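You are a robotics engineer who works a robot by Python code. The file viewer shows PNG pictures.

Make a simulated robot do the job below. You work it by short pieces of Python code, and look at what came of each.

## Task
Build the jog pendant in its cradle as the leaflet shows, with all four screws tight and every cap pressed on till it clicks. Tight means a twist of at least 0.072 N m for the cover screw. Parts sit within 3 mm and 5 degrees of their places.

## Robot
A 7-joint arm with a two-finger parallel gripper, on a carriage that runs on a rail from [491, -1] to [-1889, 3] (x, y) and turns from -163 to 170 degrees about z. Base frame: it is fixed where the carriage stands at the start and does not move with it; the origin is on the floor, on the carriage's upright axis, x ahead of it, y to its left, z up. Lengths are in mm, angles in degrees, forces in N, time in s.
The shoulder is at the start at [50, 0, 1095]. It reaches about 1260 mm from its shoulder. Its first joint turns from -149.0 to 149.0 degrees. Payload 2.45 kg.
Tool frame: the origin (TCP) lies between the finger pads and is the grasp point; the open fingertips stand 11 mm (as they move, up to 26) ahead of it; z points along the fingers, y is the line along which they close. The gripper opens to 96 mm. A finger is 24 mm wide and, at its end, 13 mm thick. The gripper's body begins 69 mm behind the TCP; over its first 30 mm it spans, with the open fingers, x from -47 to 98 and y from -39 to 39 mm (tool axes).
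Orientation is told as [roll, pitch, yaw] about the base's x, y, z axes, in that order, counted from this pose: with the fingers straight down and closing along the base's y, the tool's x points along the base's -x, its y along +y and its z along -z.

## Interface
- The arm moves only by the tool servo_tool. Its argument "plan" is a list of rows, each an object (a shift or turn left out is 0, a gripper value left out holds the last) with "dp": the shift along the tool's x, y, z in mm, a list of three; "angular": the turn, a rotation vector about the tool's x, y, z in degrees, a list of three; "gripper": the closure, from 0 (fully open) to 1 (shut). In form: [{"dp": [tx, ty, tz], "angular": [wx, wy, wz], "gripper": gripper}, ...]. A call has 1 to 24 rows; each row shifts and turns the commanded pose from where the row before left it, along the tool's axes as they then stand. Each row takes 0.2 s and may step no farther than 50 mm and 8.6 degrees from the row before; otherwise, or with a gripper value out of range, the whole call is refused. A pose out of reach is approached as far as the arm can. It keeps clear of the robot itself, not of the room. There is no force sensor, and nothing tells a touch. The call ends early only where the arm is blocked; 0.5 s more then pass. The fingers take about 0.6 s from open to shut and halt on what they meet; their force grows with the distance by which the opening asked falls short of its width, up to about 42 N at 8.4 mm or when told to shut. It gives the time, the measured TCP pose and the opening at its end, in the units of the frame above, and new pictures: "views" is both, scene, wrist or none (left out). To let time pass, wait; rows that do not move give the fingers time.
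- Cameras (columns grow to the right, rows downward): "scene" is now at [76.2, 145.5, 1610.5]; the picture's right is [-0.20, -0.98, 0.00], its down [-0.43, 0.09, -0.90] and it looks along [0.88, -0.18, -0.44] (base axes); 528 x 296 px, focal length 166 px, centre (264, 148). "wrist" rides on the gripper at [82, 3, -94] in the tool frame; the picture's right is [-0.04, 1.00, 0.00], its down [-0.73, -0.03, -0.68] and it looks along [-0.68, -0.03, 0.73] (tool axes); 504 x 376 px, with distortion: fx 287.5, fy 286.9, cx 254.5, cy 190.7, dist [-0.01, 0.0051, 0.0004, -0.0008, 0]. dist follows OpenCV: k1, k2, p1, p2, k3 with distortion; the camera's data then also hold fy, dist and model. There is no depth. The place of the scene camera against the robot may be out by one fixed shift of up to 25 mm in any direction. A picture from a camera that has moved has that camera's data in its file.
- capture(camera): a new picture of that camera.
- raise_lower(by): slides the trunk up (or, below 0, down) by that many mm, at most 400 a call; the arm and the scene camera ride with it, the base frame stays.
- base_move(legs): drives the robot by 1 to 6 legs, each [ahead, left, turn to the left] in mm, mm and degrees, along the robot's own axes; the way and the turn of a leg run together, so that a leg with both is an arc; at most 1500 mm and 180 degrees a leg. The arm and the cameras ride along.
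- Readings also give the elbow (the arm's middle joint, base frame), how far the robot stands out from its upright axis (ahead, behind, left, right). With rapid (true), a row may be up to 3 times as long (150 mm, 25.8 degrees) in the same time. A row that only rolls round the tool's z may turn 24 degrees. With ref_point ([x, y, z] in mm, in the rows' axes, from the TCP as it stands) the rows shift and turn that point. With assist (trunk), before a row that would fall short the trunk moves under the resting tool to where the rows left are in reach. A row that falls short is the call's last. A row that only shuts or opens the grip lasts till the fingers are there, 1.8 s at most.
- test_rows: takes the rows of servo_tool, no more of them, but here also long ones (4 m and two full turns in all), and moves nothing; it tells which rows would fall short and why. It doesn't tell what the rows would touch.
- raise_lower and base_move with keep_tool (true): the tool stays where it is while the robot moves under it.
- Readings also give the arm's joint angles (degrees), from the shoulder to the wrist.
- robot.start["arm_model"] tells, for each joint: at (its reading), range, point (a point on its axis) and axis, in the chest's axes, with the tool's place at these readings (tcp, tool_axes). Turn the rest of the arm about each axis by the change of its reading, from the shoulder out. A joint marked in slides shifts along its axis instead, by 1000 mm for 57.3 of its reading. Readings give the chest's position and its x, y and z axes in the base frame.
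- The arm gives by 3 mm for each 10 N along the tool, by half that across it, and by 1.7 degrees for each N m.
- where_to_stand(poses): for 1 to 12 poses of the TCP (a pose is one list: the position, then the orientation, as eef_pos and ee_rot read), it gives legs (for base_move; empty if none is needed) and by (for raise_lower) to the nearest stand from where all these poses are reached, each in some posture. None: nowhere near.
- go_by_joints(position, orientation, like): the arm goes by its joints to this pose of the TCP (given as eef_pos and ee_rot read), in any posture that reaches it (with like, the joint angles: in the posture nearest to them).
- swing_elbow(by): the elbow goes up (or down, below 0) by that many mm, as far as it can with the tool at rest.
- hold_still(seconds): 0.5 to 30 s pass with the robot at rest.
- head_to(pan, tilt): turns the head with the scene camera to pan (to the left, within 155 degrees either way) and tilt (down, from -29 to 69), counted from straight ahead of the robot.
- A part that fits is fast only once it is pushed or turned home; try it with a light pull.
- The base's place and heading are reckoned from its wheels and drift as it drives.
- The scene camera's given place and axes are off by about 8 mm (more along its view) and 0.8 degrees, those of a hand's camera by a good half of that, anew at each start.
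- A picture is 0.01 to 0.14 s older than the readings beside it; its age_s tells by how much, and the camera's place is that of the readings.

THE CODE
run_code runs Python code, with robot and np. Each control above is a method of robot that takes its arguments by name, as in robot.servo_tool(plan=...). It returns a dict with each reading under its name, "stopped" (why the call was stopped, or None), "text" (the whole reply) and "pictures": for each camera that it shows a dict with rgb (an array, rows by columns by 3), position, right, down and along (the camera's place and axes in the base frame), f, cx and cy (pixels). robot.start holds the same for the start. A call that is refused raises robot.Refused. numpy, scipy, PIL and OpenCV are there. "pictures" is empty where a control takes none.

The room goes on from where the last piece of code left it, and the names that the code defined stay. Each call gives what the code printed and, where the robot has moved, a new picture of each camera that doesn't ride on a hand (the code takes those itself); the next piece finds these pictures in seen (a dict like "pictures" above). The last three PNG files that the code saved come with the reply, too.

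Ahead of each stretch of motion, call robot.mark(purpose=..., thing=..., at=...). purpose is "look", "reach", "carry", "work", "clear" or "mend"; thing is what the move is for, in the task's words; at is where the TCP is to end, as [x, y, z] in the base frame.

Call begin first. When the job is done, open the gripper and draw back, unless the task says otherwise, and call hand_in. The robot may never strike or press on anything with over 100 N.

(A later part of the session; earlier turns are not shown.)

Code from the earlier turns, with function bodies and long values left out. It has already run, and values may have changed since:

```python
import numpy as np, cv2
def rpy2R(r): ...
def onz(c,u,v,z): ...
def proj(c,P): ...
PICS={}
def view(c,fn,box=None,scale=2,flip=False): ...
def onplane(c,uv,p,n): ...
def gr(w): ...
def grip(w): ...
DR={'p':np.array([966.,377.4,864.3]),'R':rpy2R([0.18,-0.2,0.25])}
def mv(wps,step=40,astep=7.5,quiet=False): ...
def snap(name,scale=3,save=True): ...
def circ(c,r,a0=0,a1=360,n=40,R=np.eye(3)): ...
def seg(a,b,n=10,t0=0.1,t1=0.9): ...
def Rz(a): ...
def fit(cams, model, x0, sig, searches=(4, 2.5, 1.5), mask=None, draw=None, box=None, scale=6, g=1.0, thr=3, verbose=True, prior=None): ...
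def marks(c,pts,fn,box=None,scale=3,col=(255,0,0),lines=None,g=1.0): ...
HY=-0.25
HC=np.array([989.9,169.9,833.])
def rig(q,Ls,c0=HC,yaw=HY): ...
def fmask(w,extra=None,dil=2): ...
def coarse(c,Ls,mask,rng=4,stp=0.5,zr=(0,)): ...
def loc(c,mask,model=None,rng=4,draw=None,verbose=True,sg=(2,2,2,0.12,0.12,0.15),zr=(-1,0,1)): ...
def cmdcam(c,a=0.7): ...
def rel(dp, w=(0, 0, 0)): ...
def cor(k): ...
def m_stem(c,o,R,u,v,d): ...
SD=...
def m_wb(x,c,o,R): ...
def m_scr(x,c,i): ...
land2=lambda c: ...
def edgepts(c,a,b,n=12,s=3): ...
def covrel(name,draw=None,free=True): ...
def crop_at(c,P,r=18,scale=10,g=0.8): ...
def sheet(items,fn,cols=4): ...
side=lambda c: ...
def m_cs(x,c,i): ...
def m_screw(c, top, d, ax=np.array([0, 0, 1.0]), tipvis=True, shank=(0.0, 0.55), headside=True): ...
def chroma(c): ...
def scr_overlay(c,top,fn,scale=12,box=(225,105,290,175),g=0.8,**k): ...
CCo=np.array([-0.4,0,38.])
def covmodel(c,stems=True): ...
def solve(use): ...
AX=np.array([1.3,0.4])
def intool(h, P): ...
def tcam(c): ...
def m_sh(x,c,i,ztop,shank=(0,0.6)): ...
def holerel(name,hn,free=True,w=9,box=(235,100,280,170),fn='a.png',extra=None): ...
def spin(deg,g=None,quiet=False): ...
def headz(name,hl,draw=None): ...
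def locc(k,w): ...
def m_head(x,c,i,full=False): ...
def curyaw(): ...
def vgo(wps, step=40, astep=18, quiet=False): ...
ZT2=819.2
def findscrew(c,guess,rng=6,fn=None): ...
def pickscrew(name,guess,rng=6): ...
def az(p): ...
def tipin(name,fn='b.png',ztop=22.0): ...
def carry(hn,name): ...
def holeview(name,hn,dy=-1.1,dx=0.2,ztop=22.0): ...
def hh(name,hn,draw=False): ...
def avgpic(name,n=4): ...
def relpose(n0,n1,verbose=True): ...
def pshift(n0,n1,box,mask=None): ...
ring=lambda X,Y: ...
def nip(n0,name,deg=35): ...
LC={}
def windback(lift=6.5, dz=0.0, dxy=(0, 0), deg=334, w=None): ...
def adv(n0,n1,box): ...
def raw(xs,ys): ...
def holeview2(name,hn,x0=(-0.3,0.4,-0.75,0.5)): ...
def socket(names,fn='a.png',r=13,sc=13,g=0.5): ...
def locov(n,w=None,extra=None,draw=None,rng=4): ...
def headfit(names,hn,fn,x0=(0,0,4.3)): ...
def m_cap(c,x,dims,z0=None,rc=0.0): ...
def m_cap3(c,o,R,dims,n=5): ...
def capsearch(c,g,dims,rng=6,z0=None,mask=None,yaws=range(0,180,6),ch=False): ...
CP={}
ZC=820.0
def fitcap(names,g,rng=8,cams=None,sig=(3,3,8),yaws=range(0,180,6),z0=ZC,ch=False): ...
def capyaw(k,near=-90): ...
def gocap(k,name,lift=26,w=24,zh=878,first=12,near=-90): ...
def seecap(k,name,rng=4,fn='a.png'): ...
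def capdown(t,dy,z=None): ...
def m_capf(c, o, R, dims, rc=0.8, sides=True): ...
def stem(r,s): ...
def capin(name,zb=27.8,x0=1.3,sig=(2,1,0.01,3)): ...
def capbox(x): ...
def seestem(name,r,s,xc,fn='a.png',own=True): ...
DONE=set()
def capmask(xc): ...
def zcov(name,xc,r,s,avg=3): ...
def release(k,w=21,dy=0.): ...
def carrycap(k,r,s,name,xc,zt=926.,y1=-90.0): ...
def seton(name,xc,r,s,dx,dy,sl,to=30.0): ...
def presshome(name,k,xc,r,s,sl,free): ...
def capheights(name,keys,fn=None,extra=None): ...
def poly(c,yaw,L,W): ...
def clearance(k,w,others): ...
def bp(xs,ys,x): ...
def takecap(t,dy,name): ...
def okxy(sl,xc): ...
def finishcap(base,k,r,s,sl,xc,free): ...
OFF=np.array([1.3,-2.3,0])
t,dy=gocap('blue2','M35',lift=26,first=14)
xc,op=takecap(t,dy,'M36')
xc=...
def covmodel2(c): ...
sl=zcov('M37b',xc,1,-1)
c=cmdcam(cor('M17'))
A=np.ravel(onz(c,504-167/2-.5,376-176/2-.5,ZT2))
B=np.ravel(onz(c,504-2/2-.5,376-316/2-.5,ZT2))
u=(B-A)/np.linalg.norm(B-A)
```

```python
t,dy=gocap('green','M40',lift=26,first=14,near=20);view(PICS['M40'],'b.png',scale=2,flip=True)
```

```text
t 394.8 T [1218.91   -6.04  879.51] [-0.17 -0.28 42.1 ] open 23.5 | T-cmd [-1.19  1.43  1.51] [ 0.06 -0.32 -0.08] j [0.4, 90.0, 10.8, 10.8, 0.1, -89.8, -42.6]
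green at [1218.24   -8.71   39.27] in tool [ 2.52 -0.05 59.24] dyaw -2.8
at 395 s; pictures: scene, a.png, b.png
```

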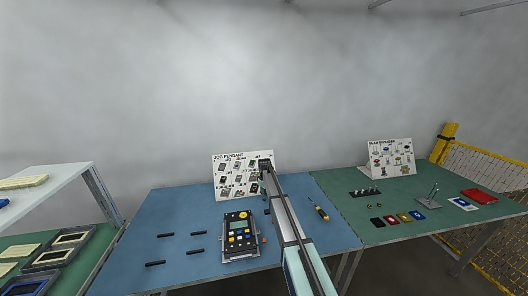

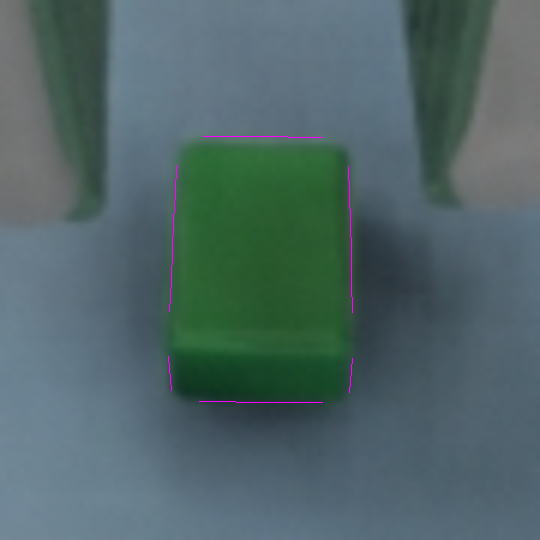

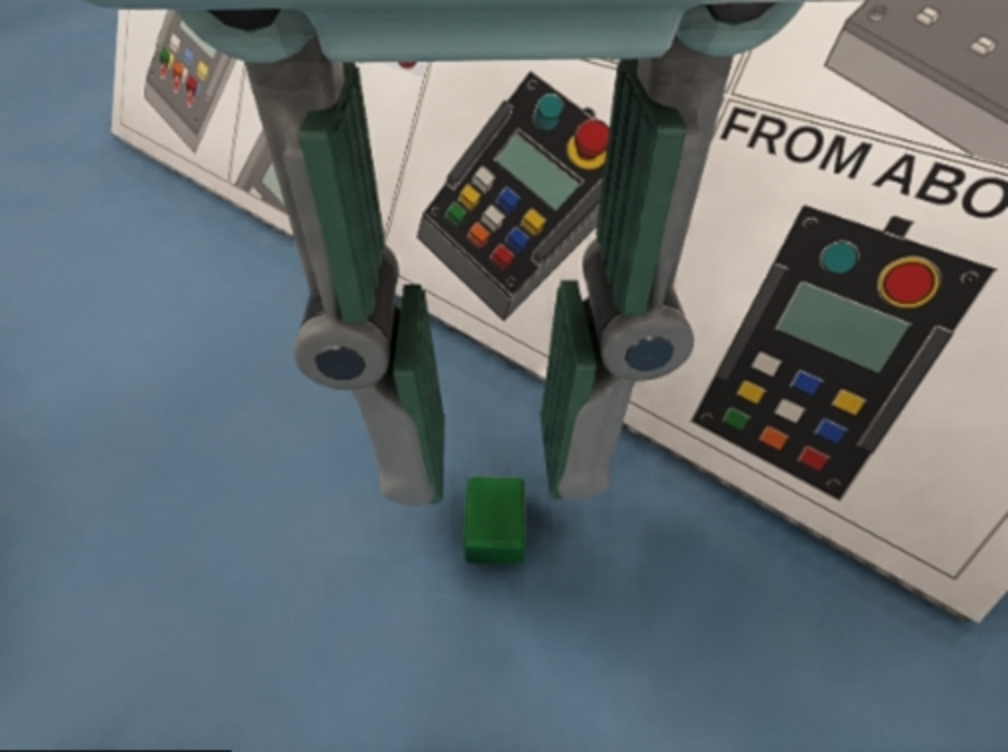

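```python
xc,op=takecap(t,dy,'M41')
if 15<op<17: sl,xc=carrycap('green',2,1,'M42',xc);print(okxy(sl,xc))
```

```text
t 395.9 T [1218.62   -7.57  850.35] [-0.18 -0.24 39.13] open 23.5 | T-cmd [-0.88  1.06  0.85] [ 0.01 -0.3  -0.21] j [0.5, 88.1, 10.8, 10.8, 0.1, -87.8, -39.6]
opening 15.9 
cap in hand [ 1.4   0.1  29.3   0.44]
t 400.4 T [901.48 205.98 910.22] [  0.3   -0.02 -90.21] open 15.9 | T-cmd [-0.51  1.35 -0.89] [-0.02 -0.3  -0.21] j [-21.8, 93.3, 2.8, 2.8, -0.1, -93.2, 112.0]
M42 stem foot in tool [ 1.23  0.31 40.91] cap [ 0.95  0.06 29.3  -0.43] T*-cmd [-1.62  2.16  0.17] yaw -90.31
[-0.12  0.4 ]
at 400 s; pictures: scene, a.png
```

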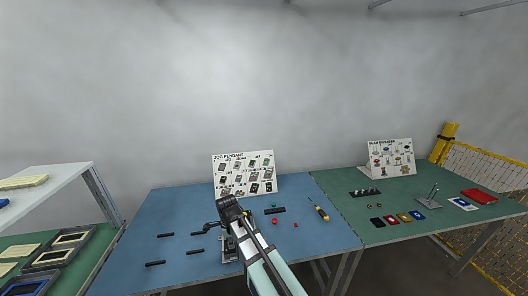

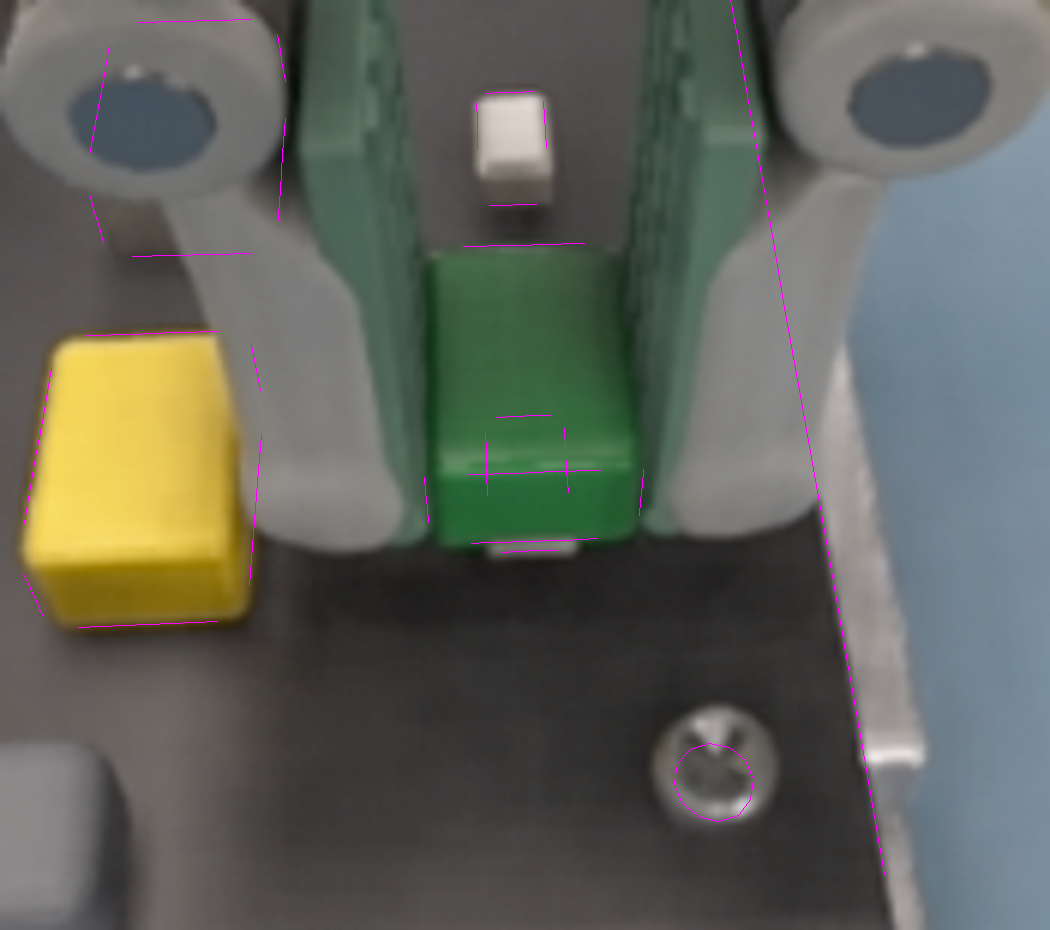

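```python
sl=seton('M43b',xc,2,1,0.,0.1,sl)
if sl[2]-xc[2]<3.7: presshome('M43c','green',xc,2,1,sl,0.0)
```

```text
M43b cmd z 901.7 stem foot [ 1.35  0.55 32.19] cap x 1.09 T*-cmd z 0.91
M43cp cmd z 891.7 stem foot [ 0.94  0.34 31.16] cap x 1.10 T*-cmd z 9.87
M43b -> M43cp shift [0.31 0.21 1.16] turn [-0.18  0.13 -0.02] n 223 med 0.305
M43cq cmd z 903.4 stem foot [ 0.93  0.29 31.18] cap x 1.08 T*-cmd z -1.78
M43cp -> M43cq shift [ 0.07  0.04 -0.07] turn [ 0.2  -0.08  0.01] n 226 med 0.141
gap under cap 1.86, rose on pull 0.07
at 403 s; pictures: scene
```

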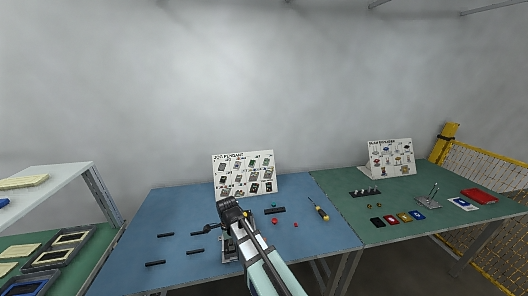

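```python
DONE.add((2,1));release('green',19.7,-0.4);avgpic('M44',3)
t,dy=gocap('orange','M45',lift=26,first=14,w=23)
sheet([marks(tcam(PICS['M44']),[],'/tmp/t.png',(160,40,365,235),3.4,g=0.7),marks(tcam(PICS['M45']),[],'/tmp/t.png',(130,20,400,235),3,g=0.7)],'b.png',2)
```

```text
open 19.7
t 406.3 T [936.16  50.18 877.87] [ -0.07  -0.39 -17.35] open 22.3 | T-cmd [-0.14  2.24 -0.13] [-0.18 -0.36  0.05] j [-5.2, 89.9, 2.7, 2.7, -0.2, -89.6, 22.6]
orange at [935.26  48.43 163.61] in tool [ 1.31 -0.39 58.75] dyaw 1.0
at 406 s; pictures: scene, a.png, b.png
```

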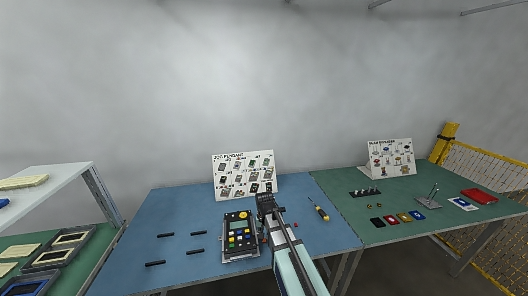

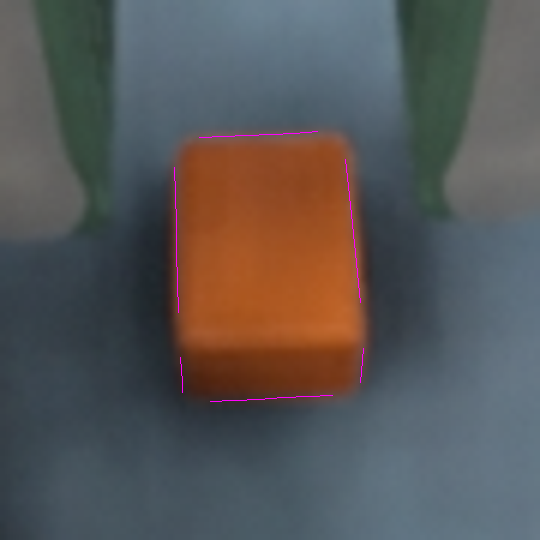

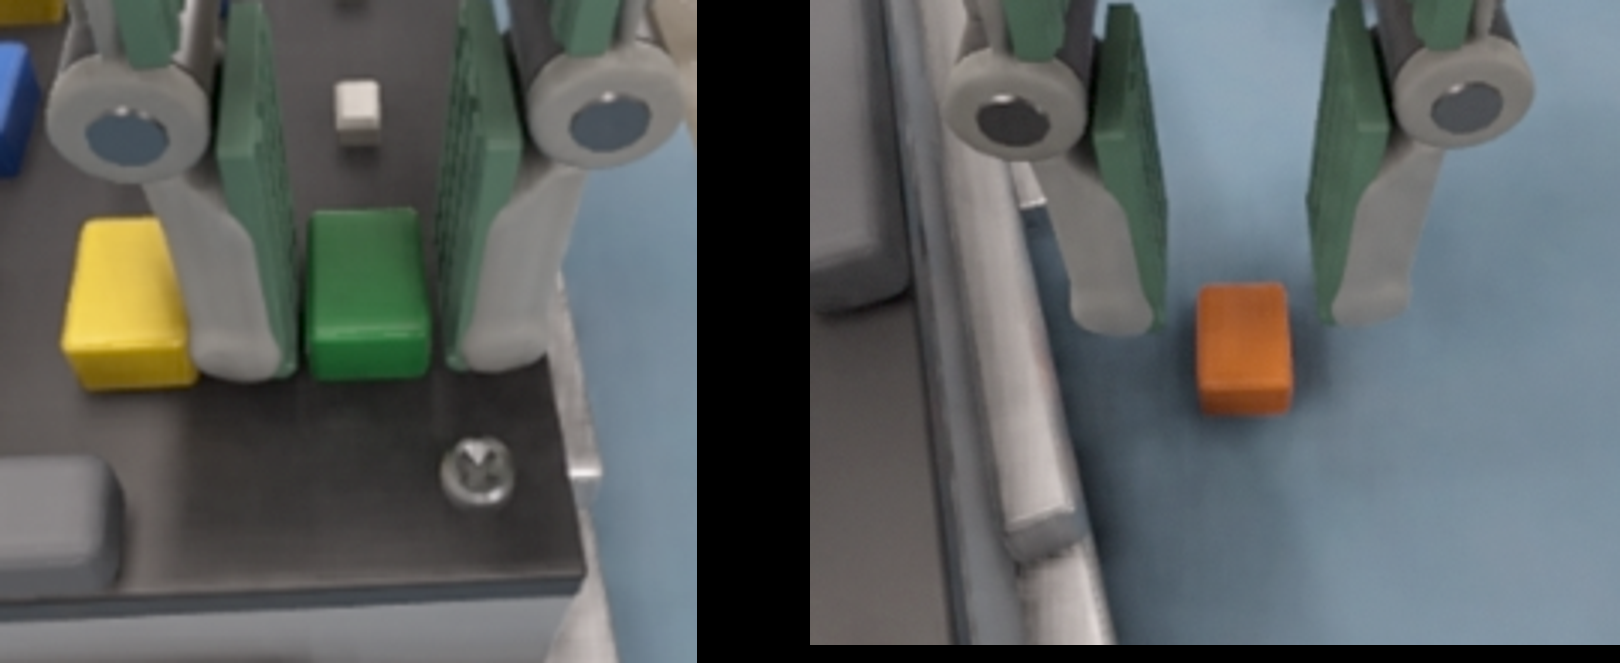

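```python
cc=cmdcam(cor('M45'))
for s in[(1030,290),(1075,510)]:
    P=np.ravel(onz(cc,400-(s[0]-810)/3-.5,235-s[1]/3-.5,842));print(cc['Rt'].T@(P-cc['T']))
def carrycap(k,r,s,name,xc,zt=926.,y1=-90.0,up=None):
    S=stem(r,s);R1=rpy2R([0,0,y1]);zh=871+1.2+7.3+2.3+xc[2];tgt=np.array([S[0],S[1],zh])+OFF-R1@[xc[0],xc[1],0]
    robot.mark(purpose='carry',thing=k.rstrip('12')+' cap',at=[float(tgt[0]),float(tgt[1]),899.])
    p=DR['p'].copy();y=curyaw();d=tgt-p;d[2]=0;n=np.linalg.norm(d);u=d/n
    s1=max(20,(38-p[1])/u[1]);b=p+s1*u;b[2]=zt-6;c=tgt-14*u;c[2]=zt
    W=[(p+[0,0,20],None,None,10)]
    if up: W+=[(p+[0,0,up],None,None,30)]
    if s1>60: e=p+16*u;e[2]=p[2]+45;W+=[(e,y+(y1-y)*0.1,None,30)]
    vgo(W+[(b,y+(y1-y)*(0.2 if up else 0.6),None,36),(c,y1,None,36),(tgt+[0,0,8],y1,None,17),(tgt,y1,None,4)])
    return seestem(name,r,s,xc)
xc,op=takecap(t,dy,'M46')
if 15<op<17: sl,xc=carrycap('orange',2,0,'M47',xc,up=48);print(okxy(sl,xc))
```

```text
[-1.5  35.08 35.93]
[34.81 24.33 35.69]
t 407.3 T [936.95  49.23 849.89] [ -0.06  -0.27 -16.78] open 22.3 | T-cmd [0.89 2.05 0.39] [-0.14 -0.24 -0.33] j [-5.2, 87.0, 2.7, 2.7, -0.2, -86.8, 21.9]
opening 16.6 
cap in hand [ 1.54  0.11 29.3   0.19]
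t 410.8 T [899.96 169.37 910.81] [  0.09  -0.08 -89.99] open 16.6 | T-cmd [-1.85  2.92 -0.29] [-0.08 -0.09  0.01] j [-18.1, 93.4, 2.5, 2.5, -0.2, -93.3, 108.0]
M47 stem foot in tool [ 2.06  0.63 40.25] cap [ 1.17  0.12 29.3  -0.94] T*-cmd [-1.84  1.48 -0.49] yaw -90.04
[0.48 0.66]
at 411 s; pictures: scene, a.png
```

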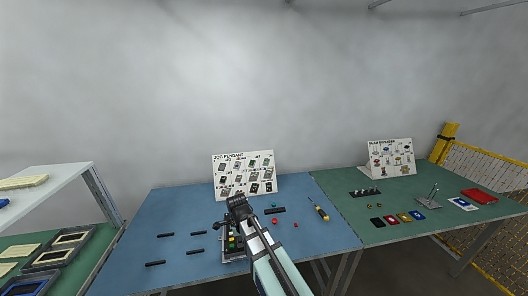

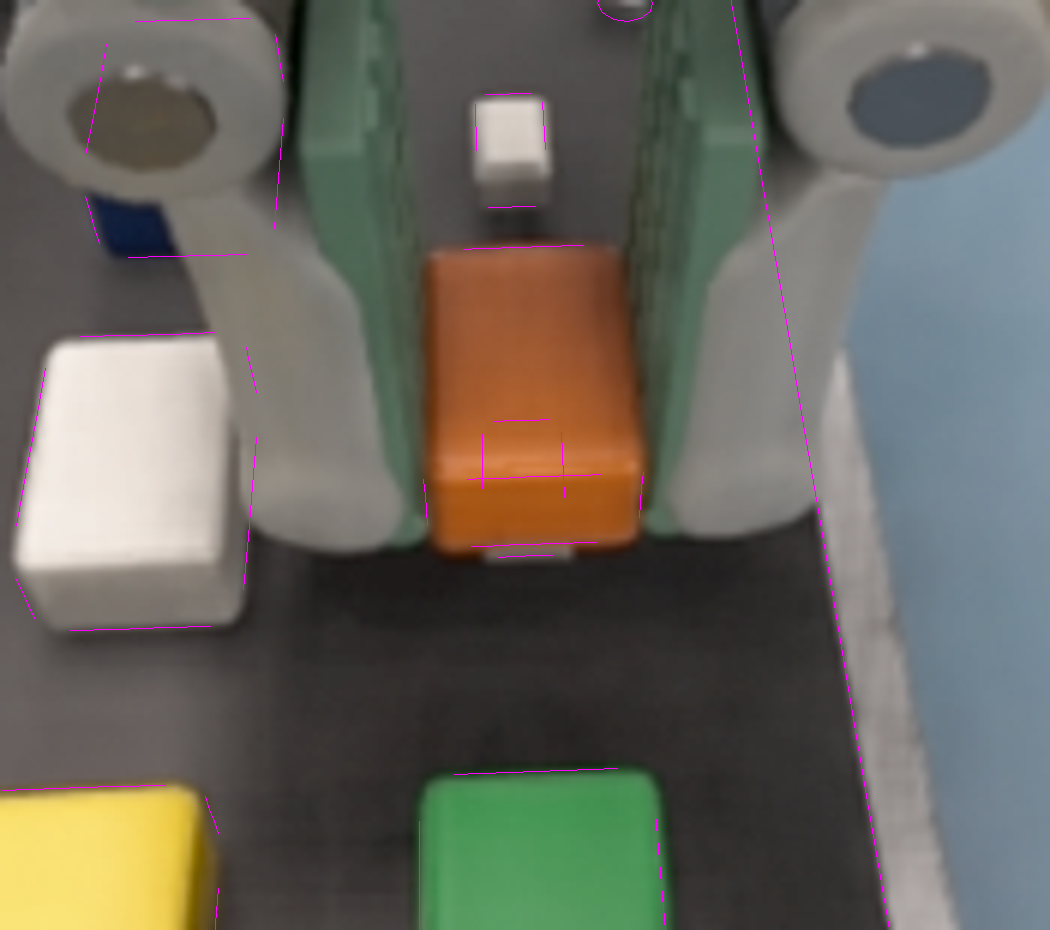

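```python
sl=seton('M48b',xc,2,0,0.6,0.45,sl)
if sl[2]-xc[2]<3.7: presshome('M48c','orange',xc,2,0,sl,-0.4)
```

```text
M48b cmd z 902.4 stem foot [ 1.26  0.29 32.06] cap x 1.43 T*-cmd z 0.12
M48cp cmd z 892.4 stem foot [ 1.66  0.39 30.12] cap x 1.41 T*-cmd z 8.19
M48b -> M48cp shift [-0.41 -0.16  2.  ] turn [-0.16  0.18 -0.02] n 205 med 0.261
M48cq cmd z 902.7 stem foot [ 1.58  0.39 30.23] cap x 1.41 T*-cmd z -2.09
M48cp -> M48cq shift [-0.02  0.06  0.  ] turn [ 0.17 -0.16 -0.03] n 227 med 0.525
gap under cap 0.82, rose on pull -0.00
at 414 s; pictures: scene
```

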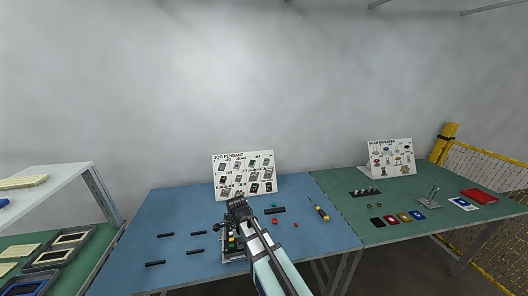

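```python
DONE.add((2,0));release('orange',19.9,-0.4);avgpic('M49',3)
CP['red']=np.array([991.4,-140.6,173.])
t,dy=gocap('red','M50',lift=26,first=14);view(PICS['M50'],'b.png',scale=2,flip=True)
```

```text
open 19.3
t 417.0 T [ 991.98 -140.91  879.4 ] [-0.02 -0.   -7.03] open 23.6 | T-cmd [-1.86  1.05  1.4 ] [-0.02  0.   -0.03] j [13.0, 90.0, 4.7, 4.7, 0.0, -90.0, -6.0]
red at [ 993.19 -141.75  175.59] in tool [ 0.09 -0.09 59.22] dyaw 2.6
at 417 s; pictures: scene, a.png, b.png
```

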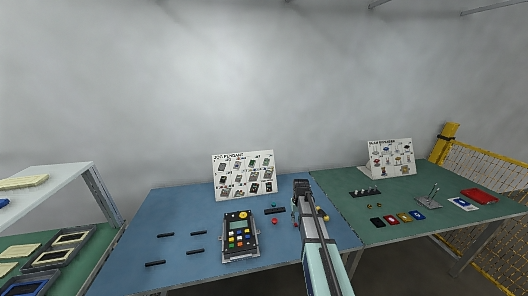

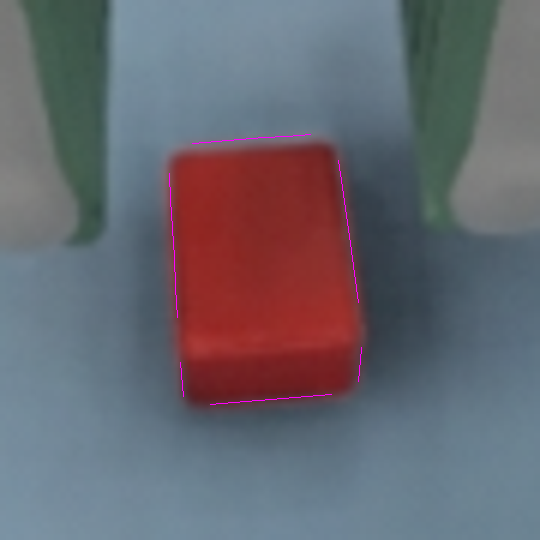

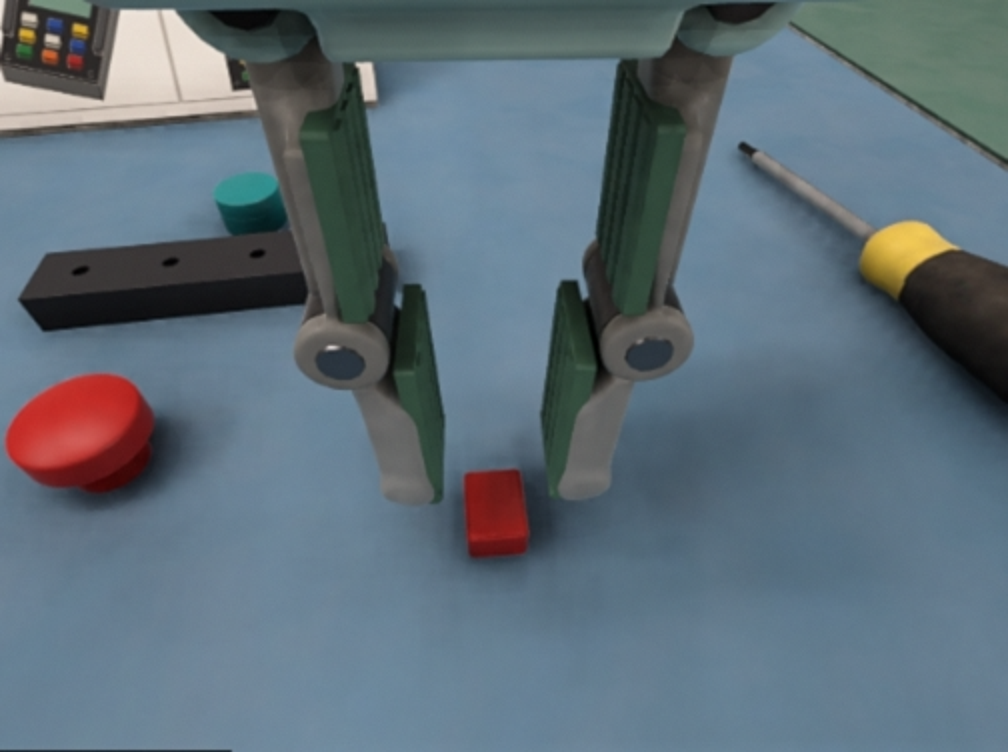

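```python
OFF=np.array([1.5,-2.0,0])
xc,op=takecap(t,dy,'M51')
if 15<op<17: sl,xc=carrycap('red',2,-1,'M52',xc);print(okxy(sl,xc))
```

```text
t 417.9 T [ 994.19 -140.76  850.49] [ 0.02 -0.07 -4.59] open 23.6 | T-cmd [-0.8   1.83  0.99] [ 0.02 -0.07 -0.22] j [12.9, 87.4, 4.8, 4.8, -0.1, -87.3, -8.4]
opening 16.2 
cap in hand [ 2.64  0.09 29.3  -0.03]
t 421.9 T [902.46 128.85 910.86] [  0.26   0.09 -90.18] open 16.2 | T-cmd [ 0.59  1.24 -0.24] [ 0.09 -0.26 -0.18] j [-14.0, 93.5, 2.2, 2.2, 0.0, -93.3, 104.2]
M52 stem foot in tool [ 3.52 -0.37 41.31] cap [ 2.43  0.21 29.3  -0.44] T*-cmd [-1.17  0.66  0.56] yaw -90.2
[ 0.7  -0.43]
at 422 s; pictures: scene, a.png
```

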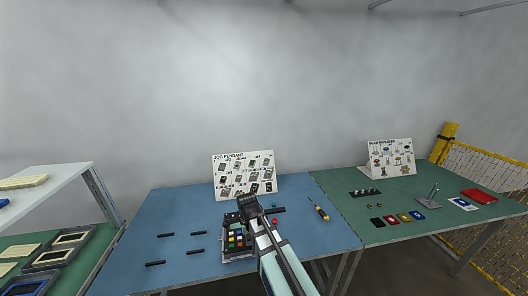

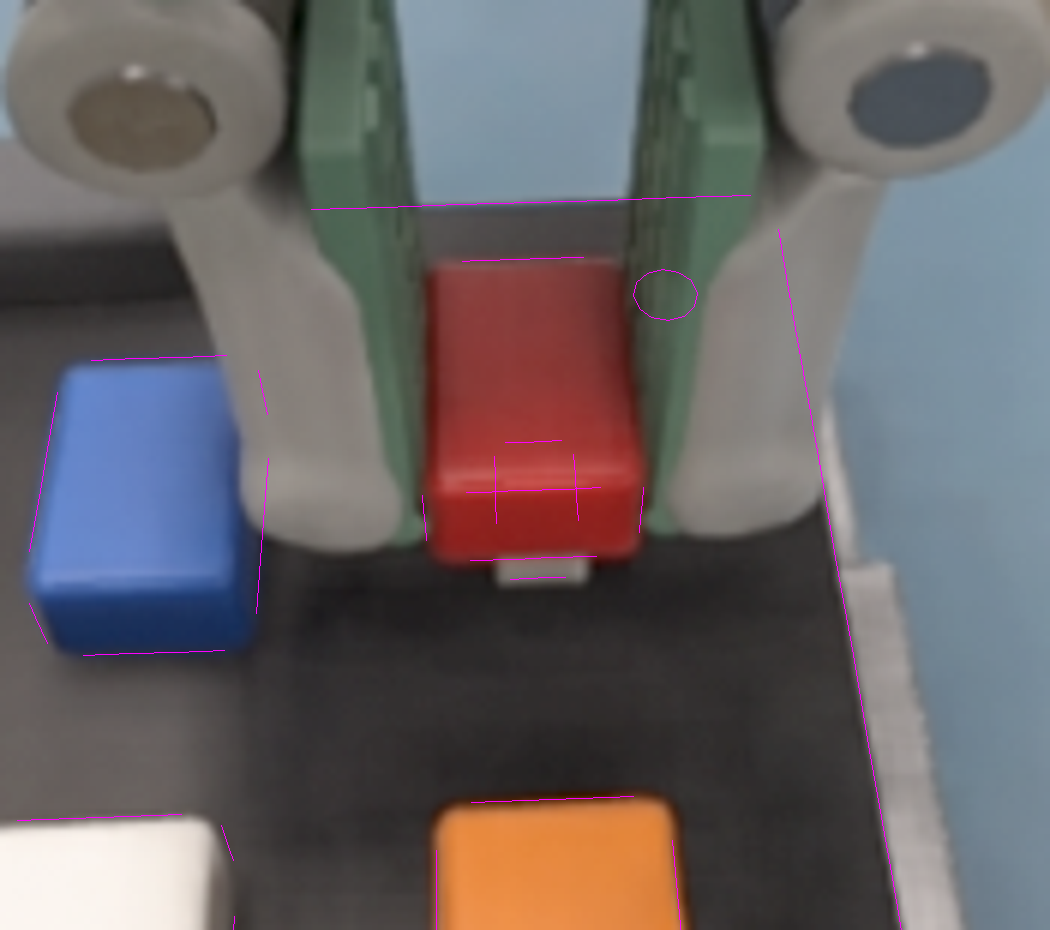

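```python
p,R=rel([1.1,-0.55,3.0]);mv([(p,R,None)],quiet=True);sl=zcov('M53a',xc,2,-1);e=okxy(sl,xc)+[0.4,-0.1];print(e)
if np.abs(e).max()<0.8:
    sl=seton('M53b',xc,2,-1,*(0.7*e),sl)
    if sl[2]-xc[2]<3.8: presshome('M53c','red',xc,2,-1,sl,0.3)
```

```text
M53a cmd z 908.1 stem foot [ 2.76  0.33 37.93] cap x 2.56 T*-cmd z 0.20
[0.34 0.18]
M53b cmd z 901.7 stem foot [ 2.38  0.51 32.32] cap x 2.55 T*-cmd z 1.05
M53cp cmd z 891.7 stem foot [ 2.4   0.37 30.75] cap x 2.53 T*-cmd z 9.48
M53b -> M53cp shift [0.   0.07 1.55] turn [-0.18  0.09  0.01] n 217 med 0.271
M53cq cmd z 902.6 stem foot [ 2.41  0.33 30.84] cap x 2.55 T*-cmd z -1.40
M53cp -> M53cq shift [ 0.05  0.03 -0.09] turn [ 0.2  -0.02  0.  ] n 206 med 0.219
gap under cap 1.45, rose on pull 0.09
at 425 s; pictures: scene
```

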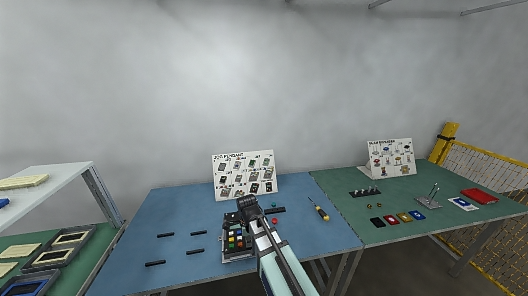

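```python
DONE.add((2,-1));release('red',19.8,-0.4);avgpic('M54',3)
def m_cy(c,o,r,h,top=True,bottom=True,n=10,sides=True):
    o=np.array(o,float);d=c['position']-o;a=np.degrees(np.arctan2(d[1],d[0]));s=np.degrees(np.arccos(min(1,r/np.hypot(d[0],d[1]))));out=[]
    if top: out+=[circ(o+[0,0,h],r,a+s+5,a+360-s-5,n+4)]
    if bottom: out+=[circ(o,r,a-s+8,a+s-8,n)]
    if sides:
        for q in(1,-1):
            e=o+r*np.array([np.cos(np.radians(a+q*s)),np.sin(np.radians(a+q*s)),0]);out.append(seg(e,e+[0,0,h],3,.15,.85))
    return out
cs=[LC['M4'],LC['K77'],cmdcam(cor('M50'))]
def pk(c,s,z,sc=2): return np.ravel(onz(c,504-s[0]/sc-.5,376-s[1]/sc-.5,z))
print(pk(cs[0],(156,158),836),pk(cs[1],(817,108),836),pk(cs[2],(247,188),835))
g=pk(cs[0],(156,158),836)
xk=fit([chroma(c) for c in cs[:1]],lambda x,c,i:m_cy(c,[x[0],x[1],ZC],x[2],x[3]),[g[0],g[1],13,16],[4,4,2,3],searches=(4,2.5,1.5,1),draw='a.png',scale=8)
cs=[LC['K54'],LC['K47'],LC['K77'],LC['K45m']]
mm=lambda x,c,i:m_cy(c,[x[0],x[1],ZC+x[4]],x[2],x[3]-x[4])+m_cy(c,[x[0],x[1],ZC],x[5],x[4],top=False,sides=False,n=6)
xm=fit(cs,mm,[1034,-26,19,22,13,10],[4,4,2,3,3,2],searches=(5,4,2.5,1.5,1),draw='b.png',scale=5)
RS={}
for k,g,names,fn in[('teal',(84,28),['M4','K54','K47'],'c.png'),('mush',(83.5,-27.4),['M4','K54','K45m'],None)]:
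    o=HC+Rz(HY)@(CCo+[g[0],g[1],0])
    x=fit([LC[n] for n in names],lambda x,c,i:m_cy(c,[x[0],x[1],871],x[2],x[3]),[o[0],o[1],5,8.5],[2,2,1,2],searches=(2.5,1.5,1),draw=fn,scale=8);RS[k]=x;print(k,Rz(-HY)@(np.r_[x[:2],871]-HC)-CCo)
```

```text
open 19.4
[1154.92  -54.82  836.  ] [1153.17  -52.07  836.  ] [1161.    -58.63  835.  ]
fit [1156.55  -55.86   13.16   16.29] sd [0.25 0.42 0.18 0.31] n 30 med|e| 0.08
fit [1030.05  -28.05   16.42   21.21   11.86   11.04] sd [0.07 0.08 0.07 0.11 0.13 0.13] n 144 med|e| 0.3
fit [1073.4   197.53    4.67    8.98] sd [0.05 0.05 0.04 0.08] n 80 med|e| 0.42
teal [83.78 27.99  0.  ]
fit [1073.04  141.77    4.53    8.9 ] sd [0.06 0.06 0.05 0.09] n 85 med|e| 0.3
mush [ 83.66 -27.77   0.  ]
at 426 s; pictures: scene, a.png, b.png, c.png
```

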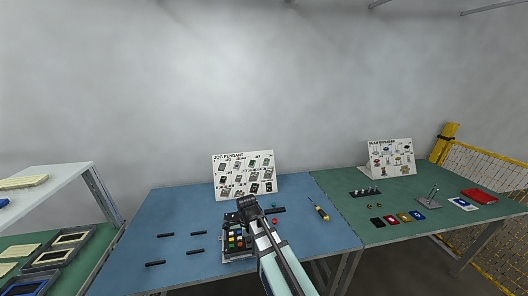

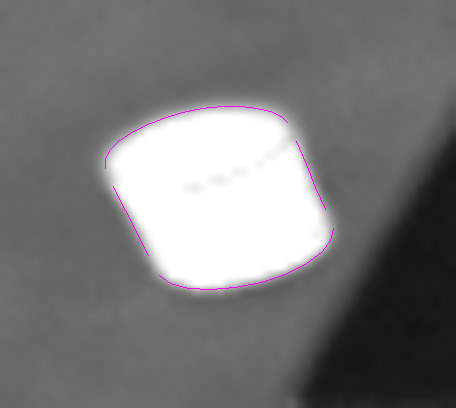

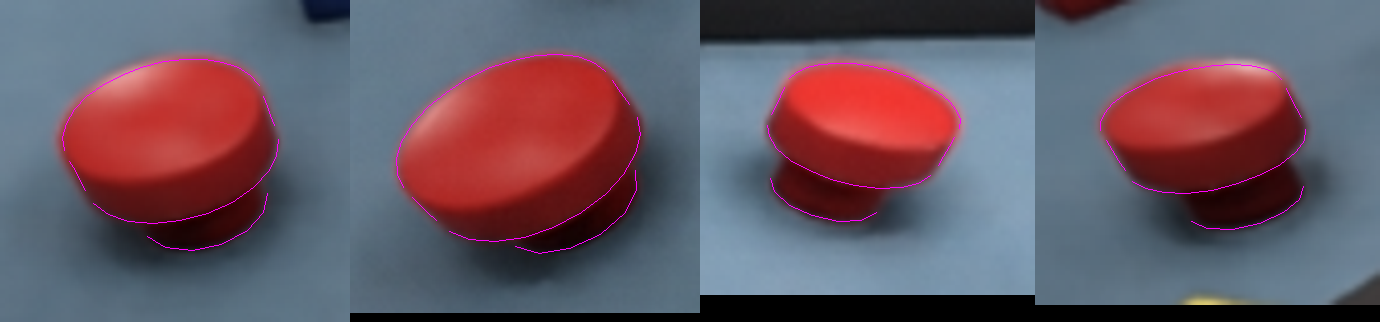

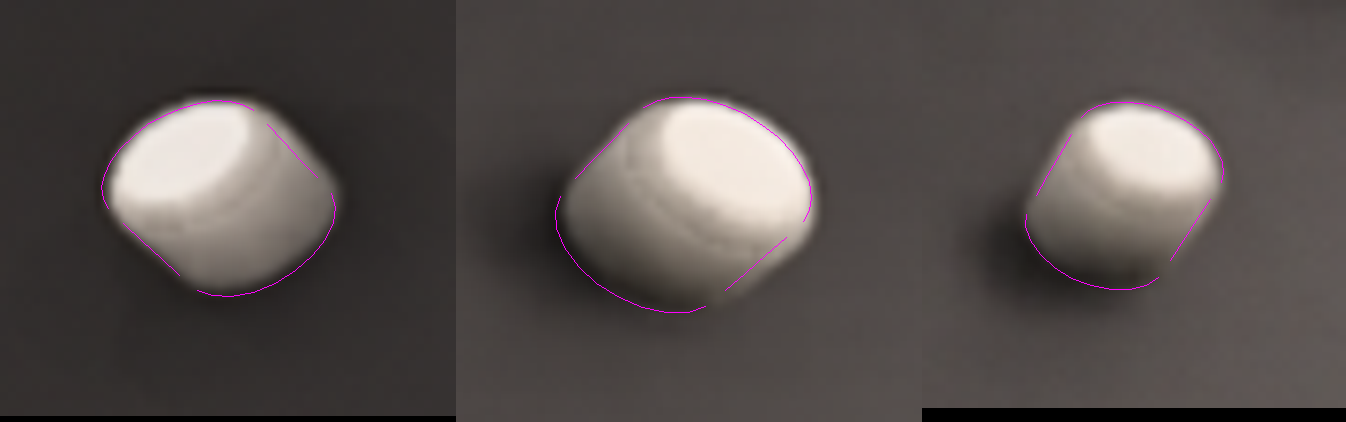

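```python
def goknob(thing,g,w,name,y1=0.,zh=886,lift=26,first=14):
    p=DR['p'].copy();y=curyaw();R1=rpy2R([0,0,y1]);tgt=np.array([g[0],g[1],zh])+[1.8,-1.0,0]-R1@[AX[0],AX[1],0]
    robot.mark(purpose='reach',thing=thing,at=[float(tgt[0]),float(tgt[1]),852.])
    d=tgt-p;d[2]=0;n=np.linalg.norm(d);u=d/n;zt=p[2]+lift;b=p+12*u;b[2]=zt;c=tgt-16*u;c[2]=zt-10
    s=(p[1]-45)/(-u[1]);m=p+s*u;m[2]=zt
    vgo([(p+[0,0,first],None,None,first),(b,y+0.06*(y1-y),w,25),(m,y+(y1-y)*s/n,w,42),(c,y1,w,42),(tgt,y1,None,20)])
    snap(name,save=False);return cmdcam(cor(name))
cc=goknob('teal knob',(1157,-56),36,'M55')
mk_=lambda x,c,i:m_cy(c,[x[0],x[1],ZT2],x[2],x[3])
q=coarse(cc,mk_([1158.5,-57,13,16],cc,0),fmask(36),rng=5)
xk=fit([cc],mk_,[1158.5+q[0],-57+q[1],13,16],[2,2,1,0.5],searches=(2,1.5,1),mask=fmask(36),draw='a.png',scale=7);t=cc['Rt'].T@(np.r_[xk[:2],ZT2]-cc['T']);print(t)
view(PICS['M55'],'b.png',scale=2,flip=True)
```

```text
t 428.4 T [1159.74  -55.48  887.31] [ 0.28 -0.16 -0.09] open 35.7 | T-cmd [-0.36  1.92  1.31] [ 0.28 -0.16 -0.09] j [4.2, 90.6, 9.1, 9.1, 0.3, -90.5, -4.2]
fit [1160.44  -57.39   13.9    16.08] sd [0.14 0.06 0.09 0.34] n 30 med|e| 0.11
[-0.27 -0.89 67.19]
at 428 s; pictures: scene, a.png, b.png
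```

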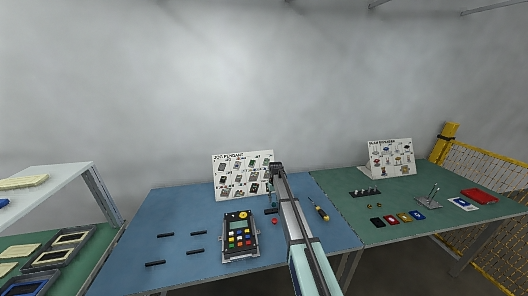

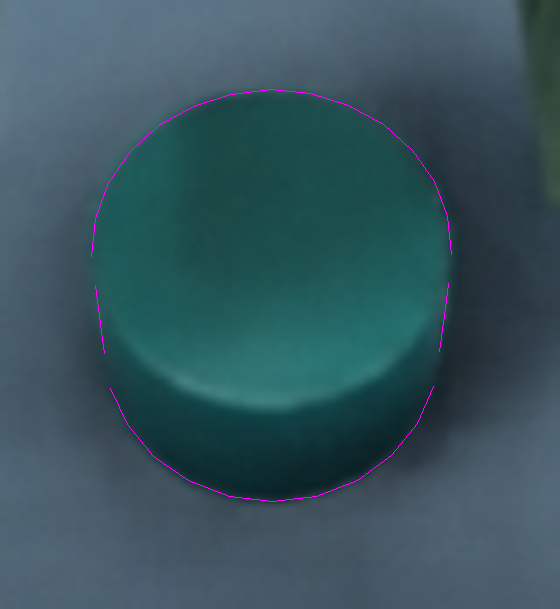

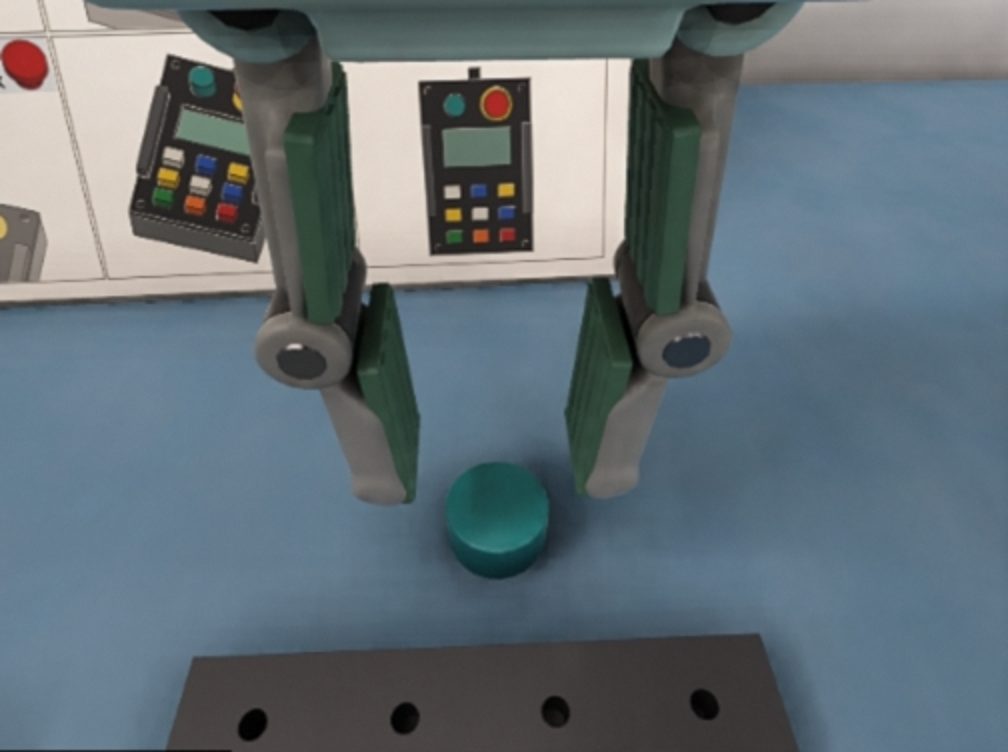

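```python
capdown(t,0,850.6);r=grip(0);avgpic('M56',2)
def m_inh(x,c,dims):
    # round part in the tool frame (z points down): x=(x,y,zbottom); dims=(r,h,hlow,rneck)
    r,h,hl,rn=dims;o=np.array(x[:3],float)
    out=[circ(o-[0,0,h],r,125,235,12),circ(o-[0,0,h],r,-55,55,12),circ(o-[0,0,hl],r,-50,50,12)]
    if rn: out+=[circ(o,rn,-40,40,8)]
    return out
def roundin(name,dims,zb,x0=1.3,szb=0.01,sr=0.01):
    t=tcam(PICS[name]);m=lambda x,c,i:m_inh(x,c,(x[3],)+tuple(dims[1:]))
    q=coarse(t,m([x0,0.3,zb,dims[0]],t,0),None,rng=3.5,stp=0.5)
    x=fit([t],m,[x0+q[0],0.3,zb,dims[0]],[2,0.4,szb,sr],searches=(2,1.5,1),verbose=False);return x,m(x,t,0)
KD=(r['opening']/2 if 27<r['opening']<29 else 14.,16.,0.,0.);KD=(14.,16.,0.,0.)
xk,Ls=roundin('M56',KD,31.5,szb=1.0);print(xk)
def roundmask(x,dims,w): return fmask(w,[np.vstack([circ([x[0],x[1],x[2]+0.5],dims[0]+1),circ([x[0],x[1],x[2]-dims[1]-1],dims[0]+1)])])
def seeround(name,key,x,dims,fn='a.png'):
    avgpic(name,3);c=cor(name);mk=roundmask(x,dims,2*dims[0]);h=loc(c,mk,model=covmodel2,verbose=False,sg=(3,3,3,.12,.12,.15),zr=(-2,-1,0,1,2));LC[name]=h
    S=np.r_[RS[key][:2],871];sl=intool(h,S);x2,Ls=roundin(name,dims,x[2],x[0]);t=tcam(PICS[name])
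    print(name,'cmd z %.1f'%c['cp'][2],'stem foot',sl,'part',x2[:3],'T*-cmd',h['T']-c['cp'])
    if fn: marks(h,[],fn,(150,40,370,225),5,g=0.7,lines=[proj(h,l) for l in rig(np.zeros(6),covmodel2(h))+m_cy(h,S,4.65,9,top=False)]+[proj(t,l) for l in Ls])
    return sl,x2
def carryround(thing,key,x,dims,name,above=10.5,y1=0.):
    S=RS[key];R1=rpy2R([0,0,y1]);tgt=np.array([S[0],S[1],871+10+above+x[2]+0.5])+[0.7,-1.0,0]-R1@[x[0],x[1],0];zt=tgt[2]+7
    robot.mark(purpose='carry',thing=thing,at=[float(tgt[0]),float(tgt[1]),903.])
    p=DR['p'].copy();d=tgt-p;d[2]=0;u=d/np.linalg.norm(d);e=p+8*u;e[2]=p[2]+48;b=p+(35-p[1])/u[1]*u;b[2]=zt-3;c=tgt-14*u;c[2]=zt
    vgo([(p+[0,0,20],None,None,10),(e,None,None,30),(b,None,None,36),(c,y1,None,36),(tgt,y1,None,8)])
    return seeround(name,key,x,dims)
if 26<r['opening']<29.5: sl,xk=carryround('teal knob','teal',xk,KD,'M57');view(PICS['M57'],'b.png',scale=2,flip=True)
```

```text
t 429.6 T [1160.64  -57.38  851.31] [ 0.15 -0.15 -0.01] open 35.7 | T-cmd [-1.03  1.31  0.71] [ 0.15 -0.15 -0.01] j [4.3, 88.0, 9.2, 9.2, 0.2, -87.9, -4.2]
opening 27.9 
[ 1.06  0.1  32.35 14.  ]
t 433.4 T [1076.04  198.05  926.62] [ 0.03 -0.15 -0.14] open 27.9 | T-cmd [0.88 1.63 2.27] [ 0.03 -0.15 -0.14] j [-15.9, 93.7, 7.5, 7.5, 0.0, -93.5, 16.1]
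M57 cmd z 924.3 stem foot [ 1.04 -0.64 53.88] part [ 1.09  0.15 32.35] T*-cmd [-0.53  1.81 -0.17]
at 433 s; pictures: scene, a.png, b.png
```

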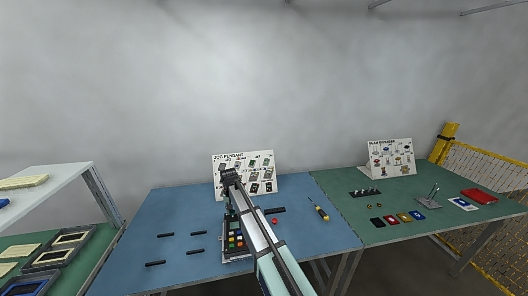

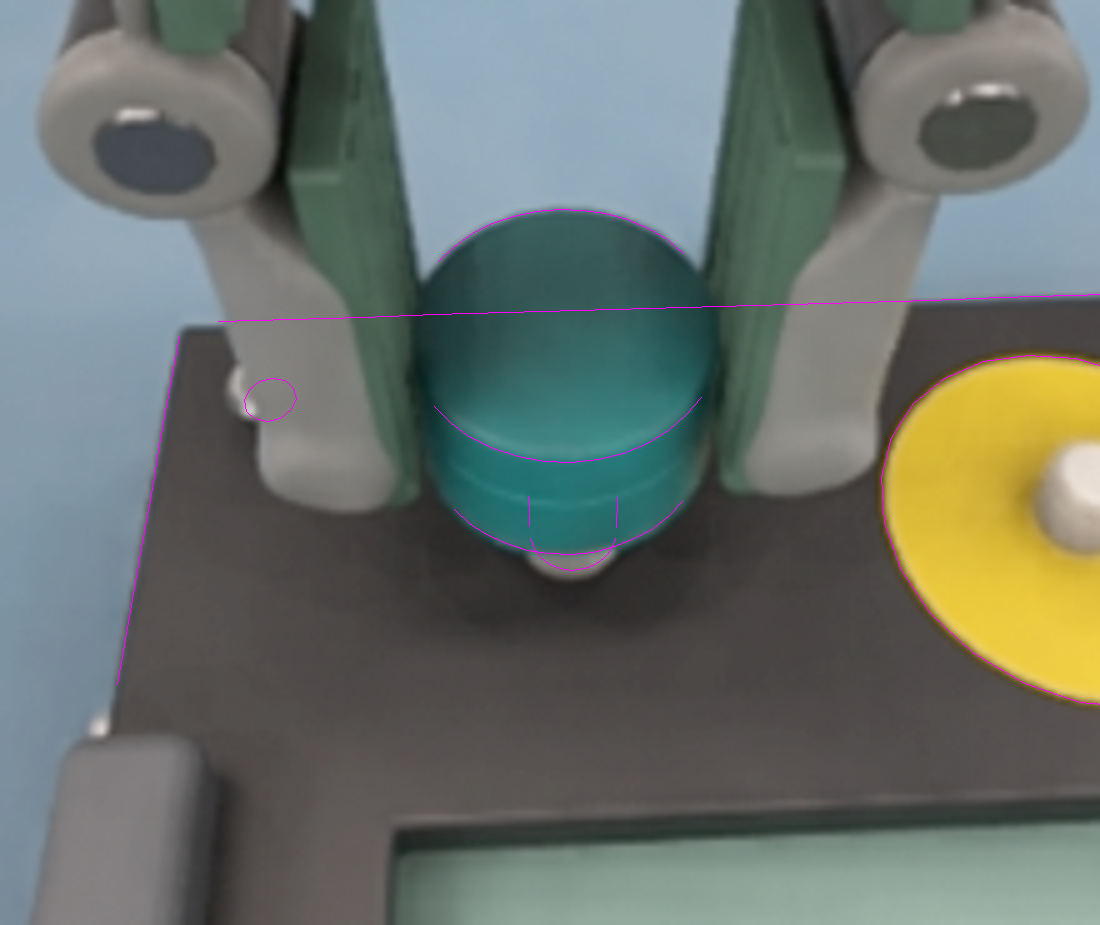

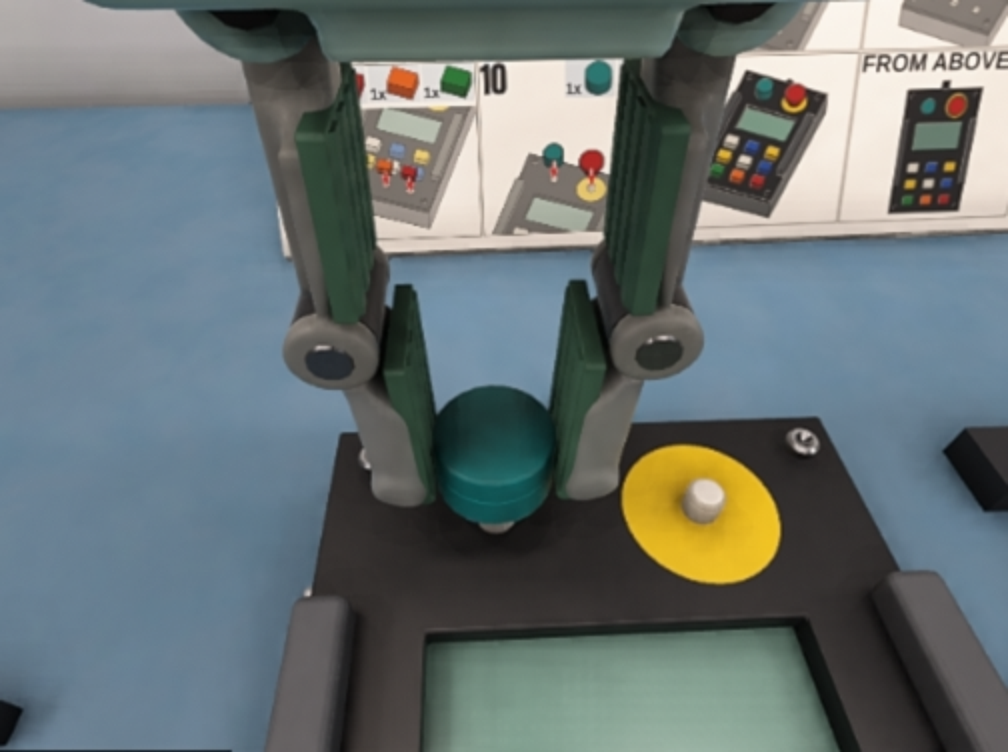

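```python
p,R=rel([0.2,-0.7,10]);mv([(p,R,None,5)],quiet=True)
sl,xk=seeround('M58','teal',xk,KD);e=sl[:2]+[0.3,0]-xk[:2];print(e)
if np.abs(e).max()<0.9:
    p,R=rel([*(0.8*e),0.3]);p2,_=rel([*(0.8*e),8.5]);mv([(p,R,None),(p2,R,None,2.8)],quiet=True)
    sl,xk=seeround('M59','teal',xk,KD)
```

```text
M58 cmd z 914.3 stem foot [-0.08  0.05 43.5 ] part [ 1.12  0.16 32.35] T*-cmd [-1.36  1.79 -0.5 ]
[-0.9  -0.11]
M59 cmd z 905.8 stem foot [ 1.1  -0.02 35.86] part [ 1.09  0.19 32.35] T*-cmd [-0.95  1.89  0.4 ]
at 436 s; pictures: scene, a.png
```

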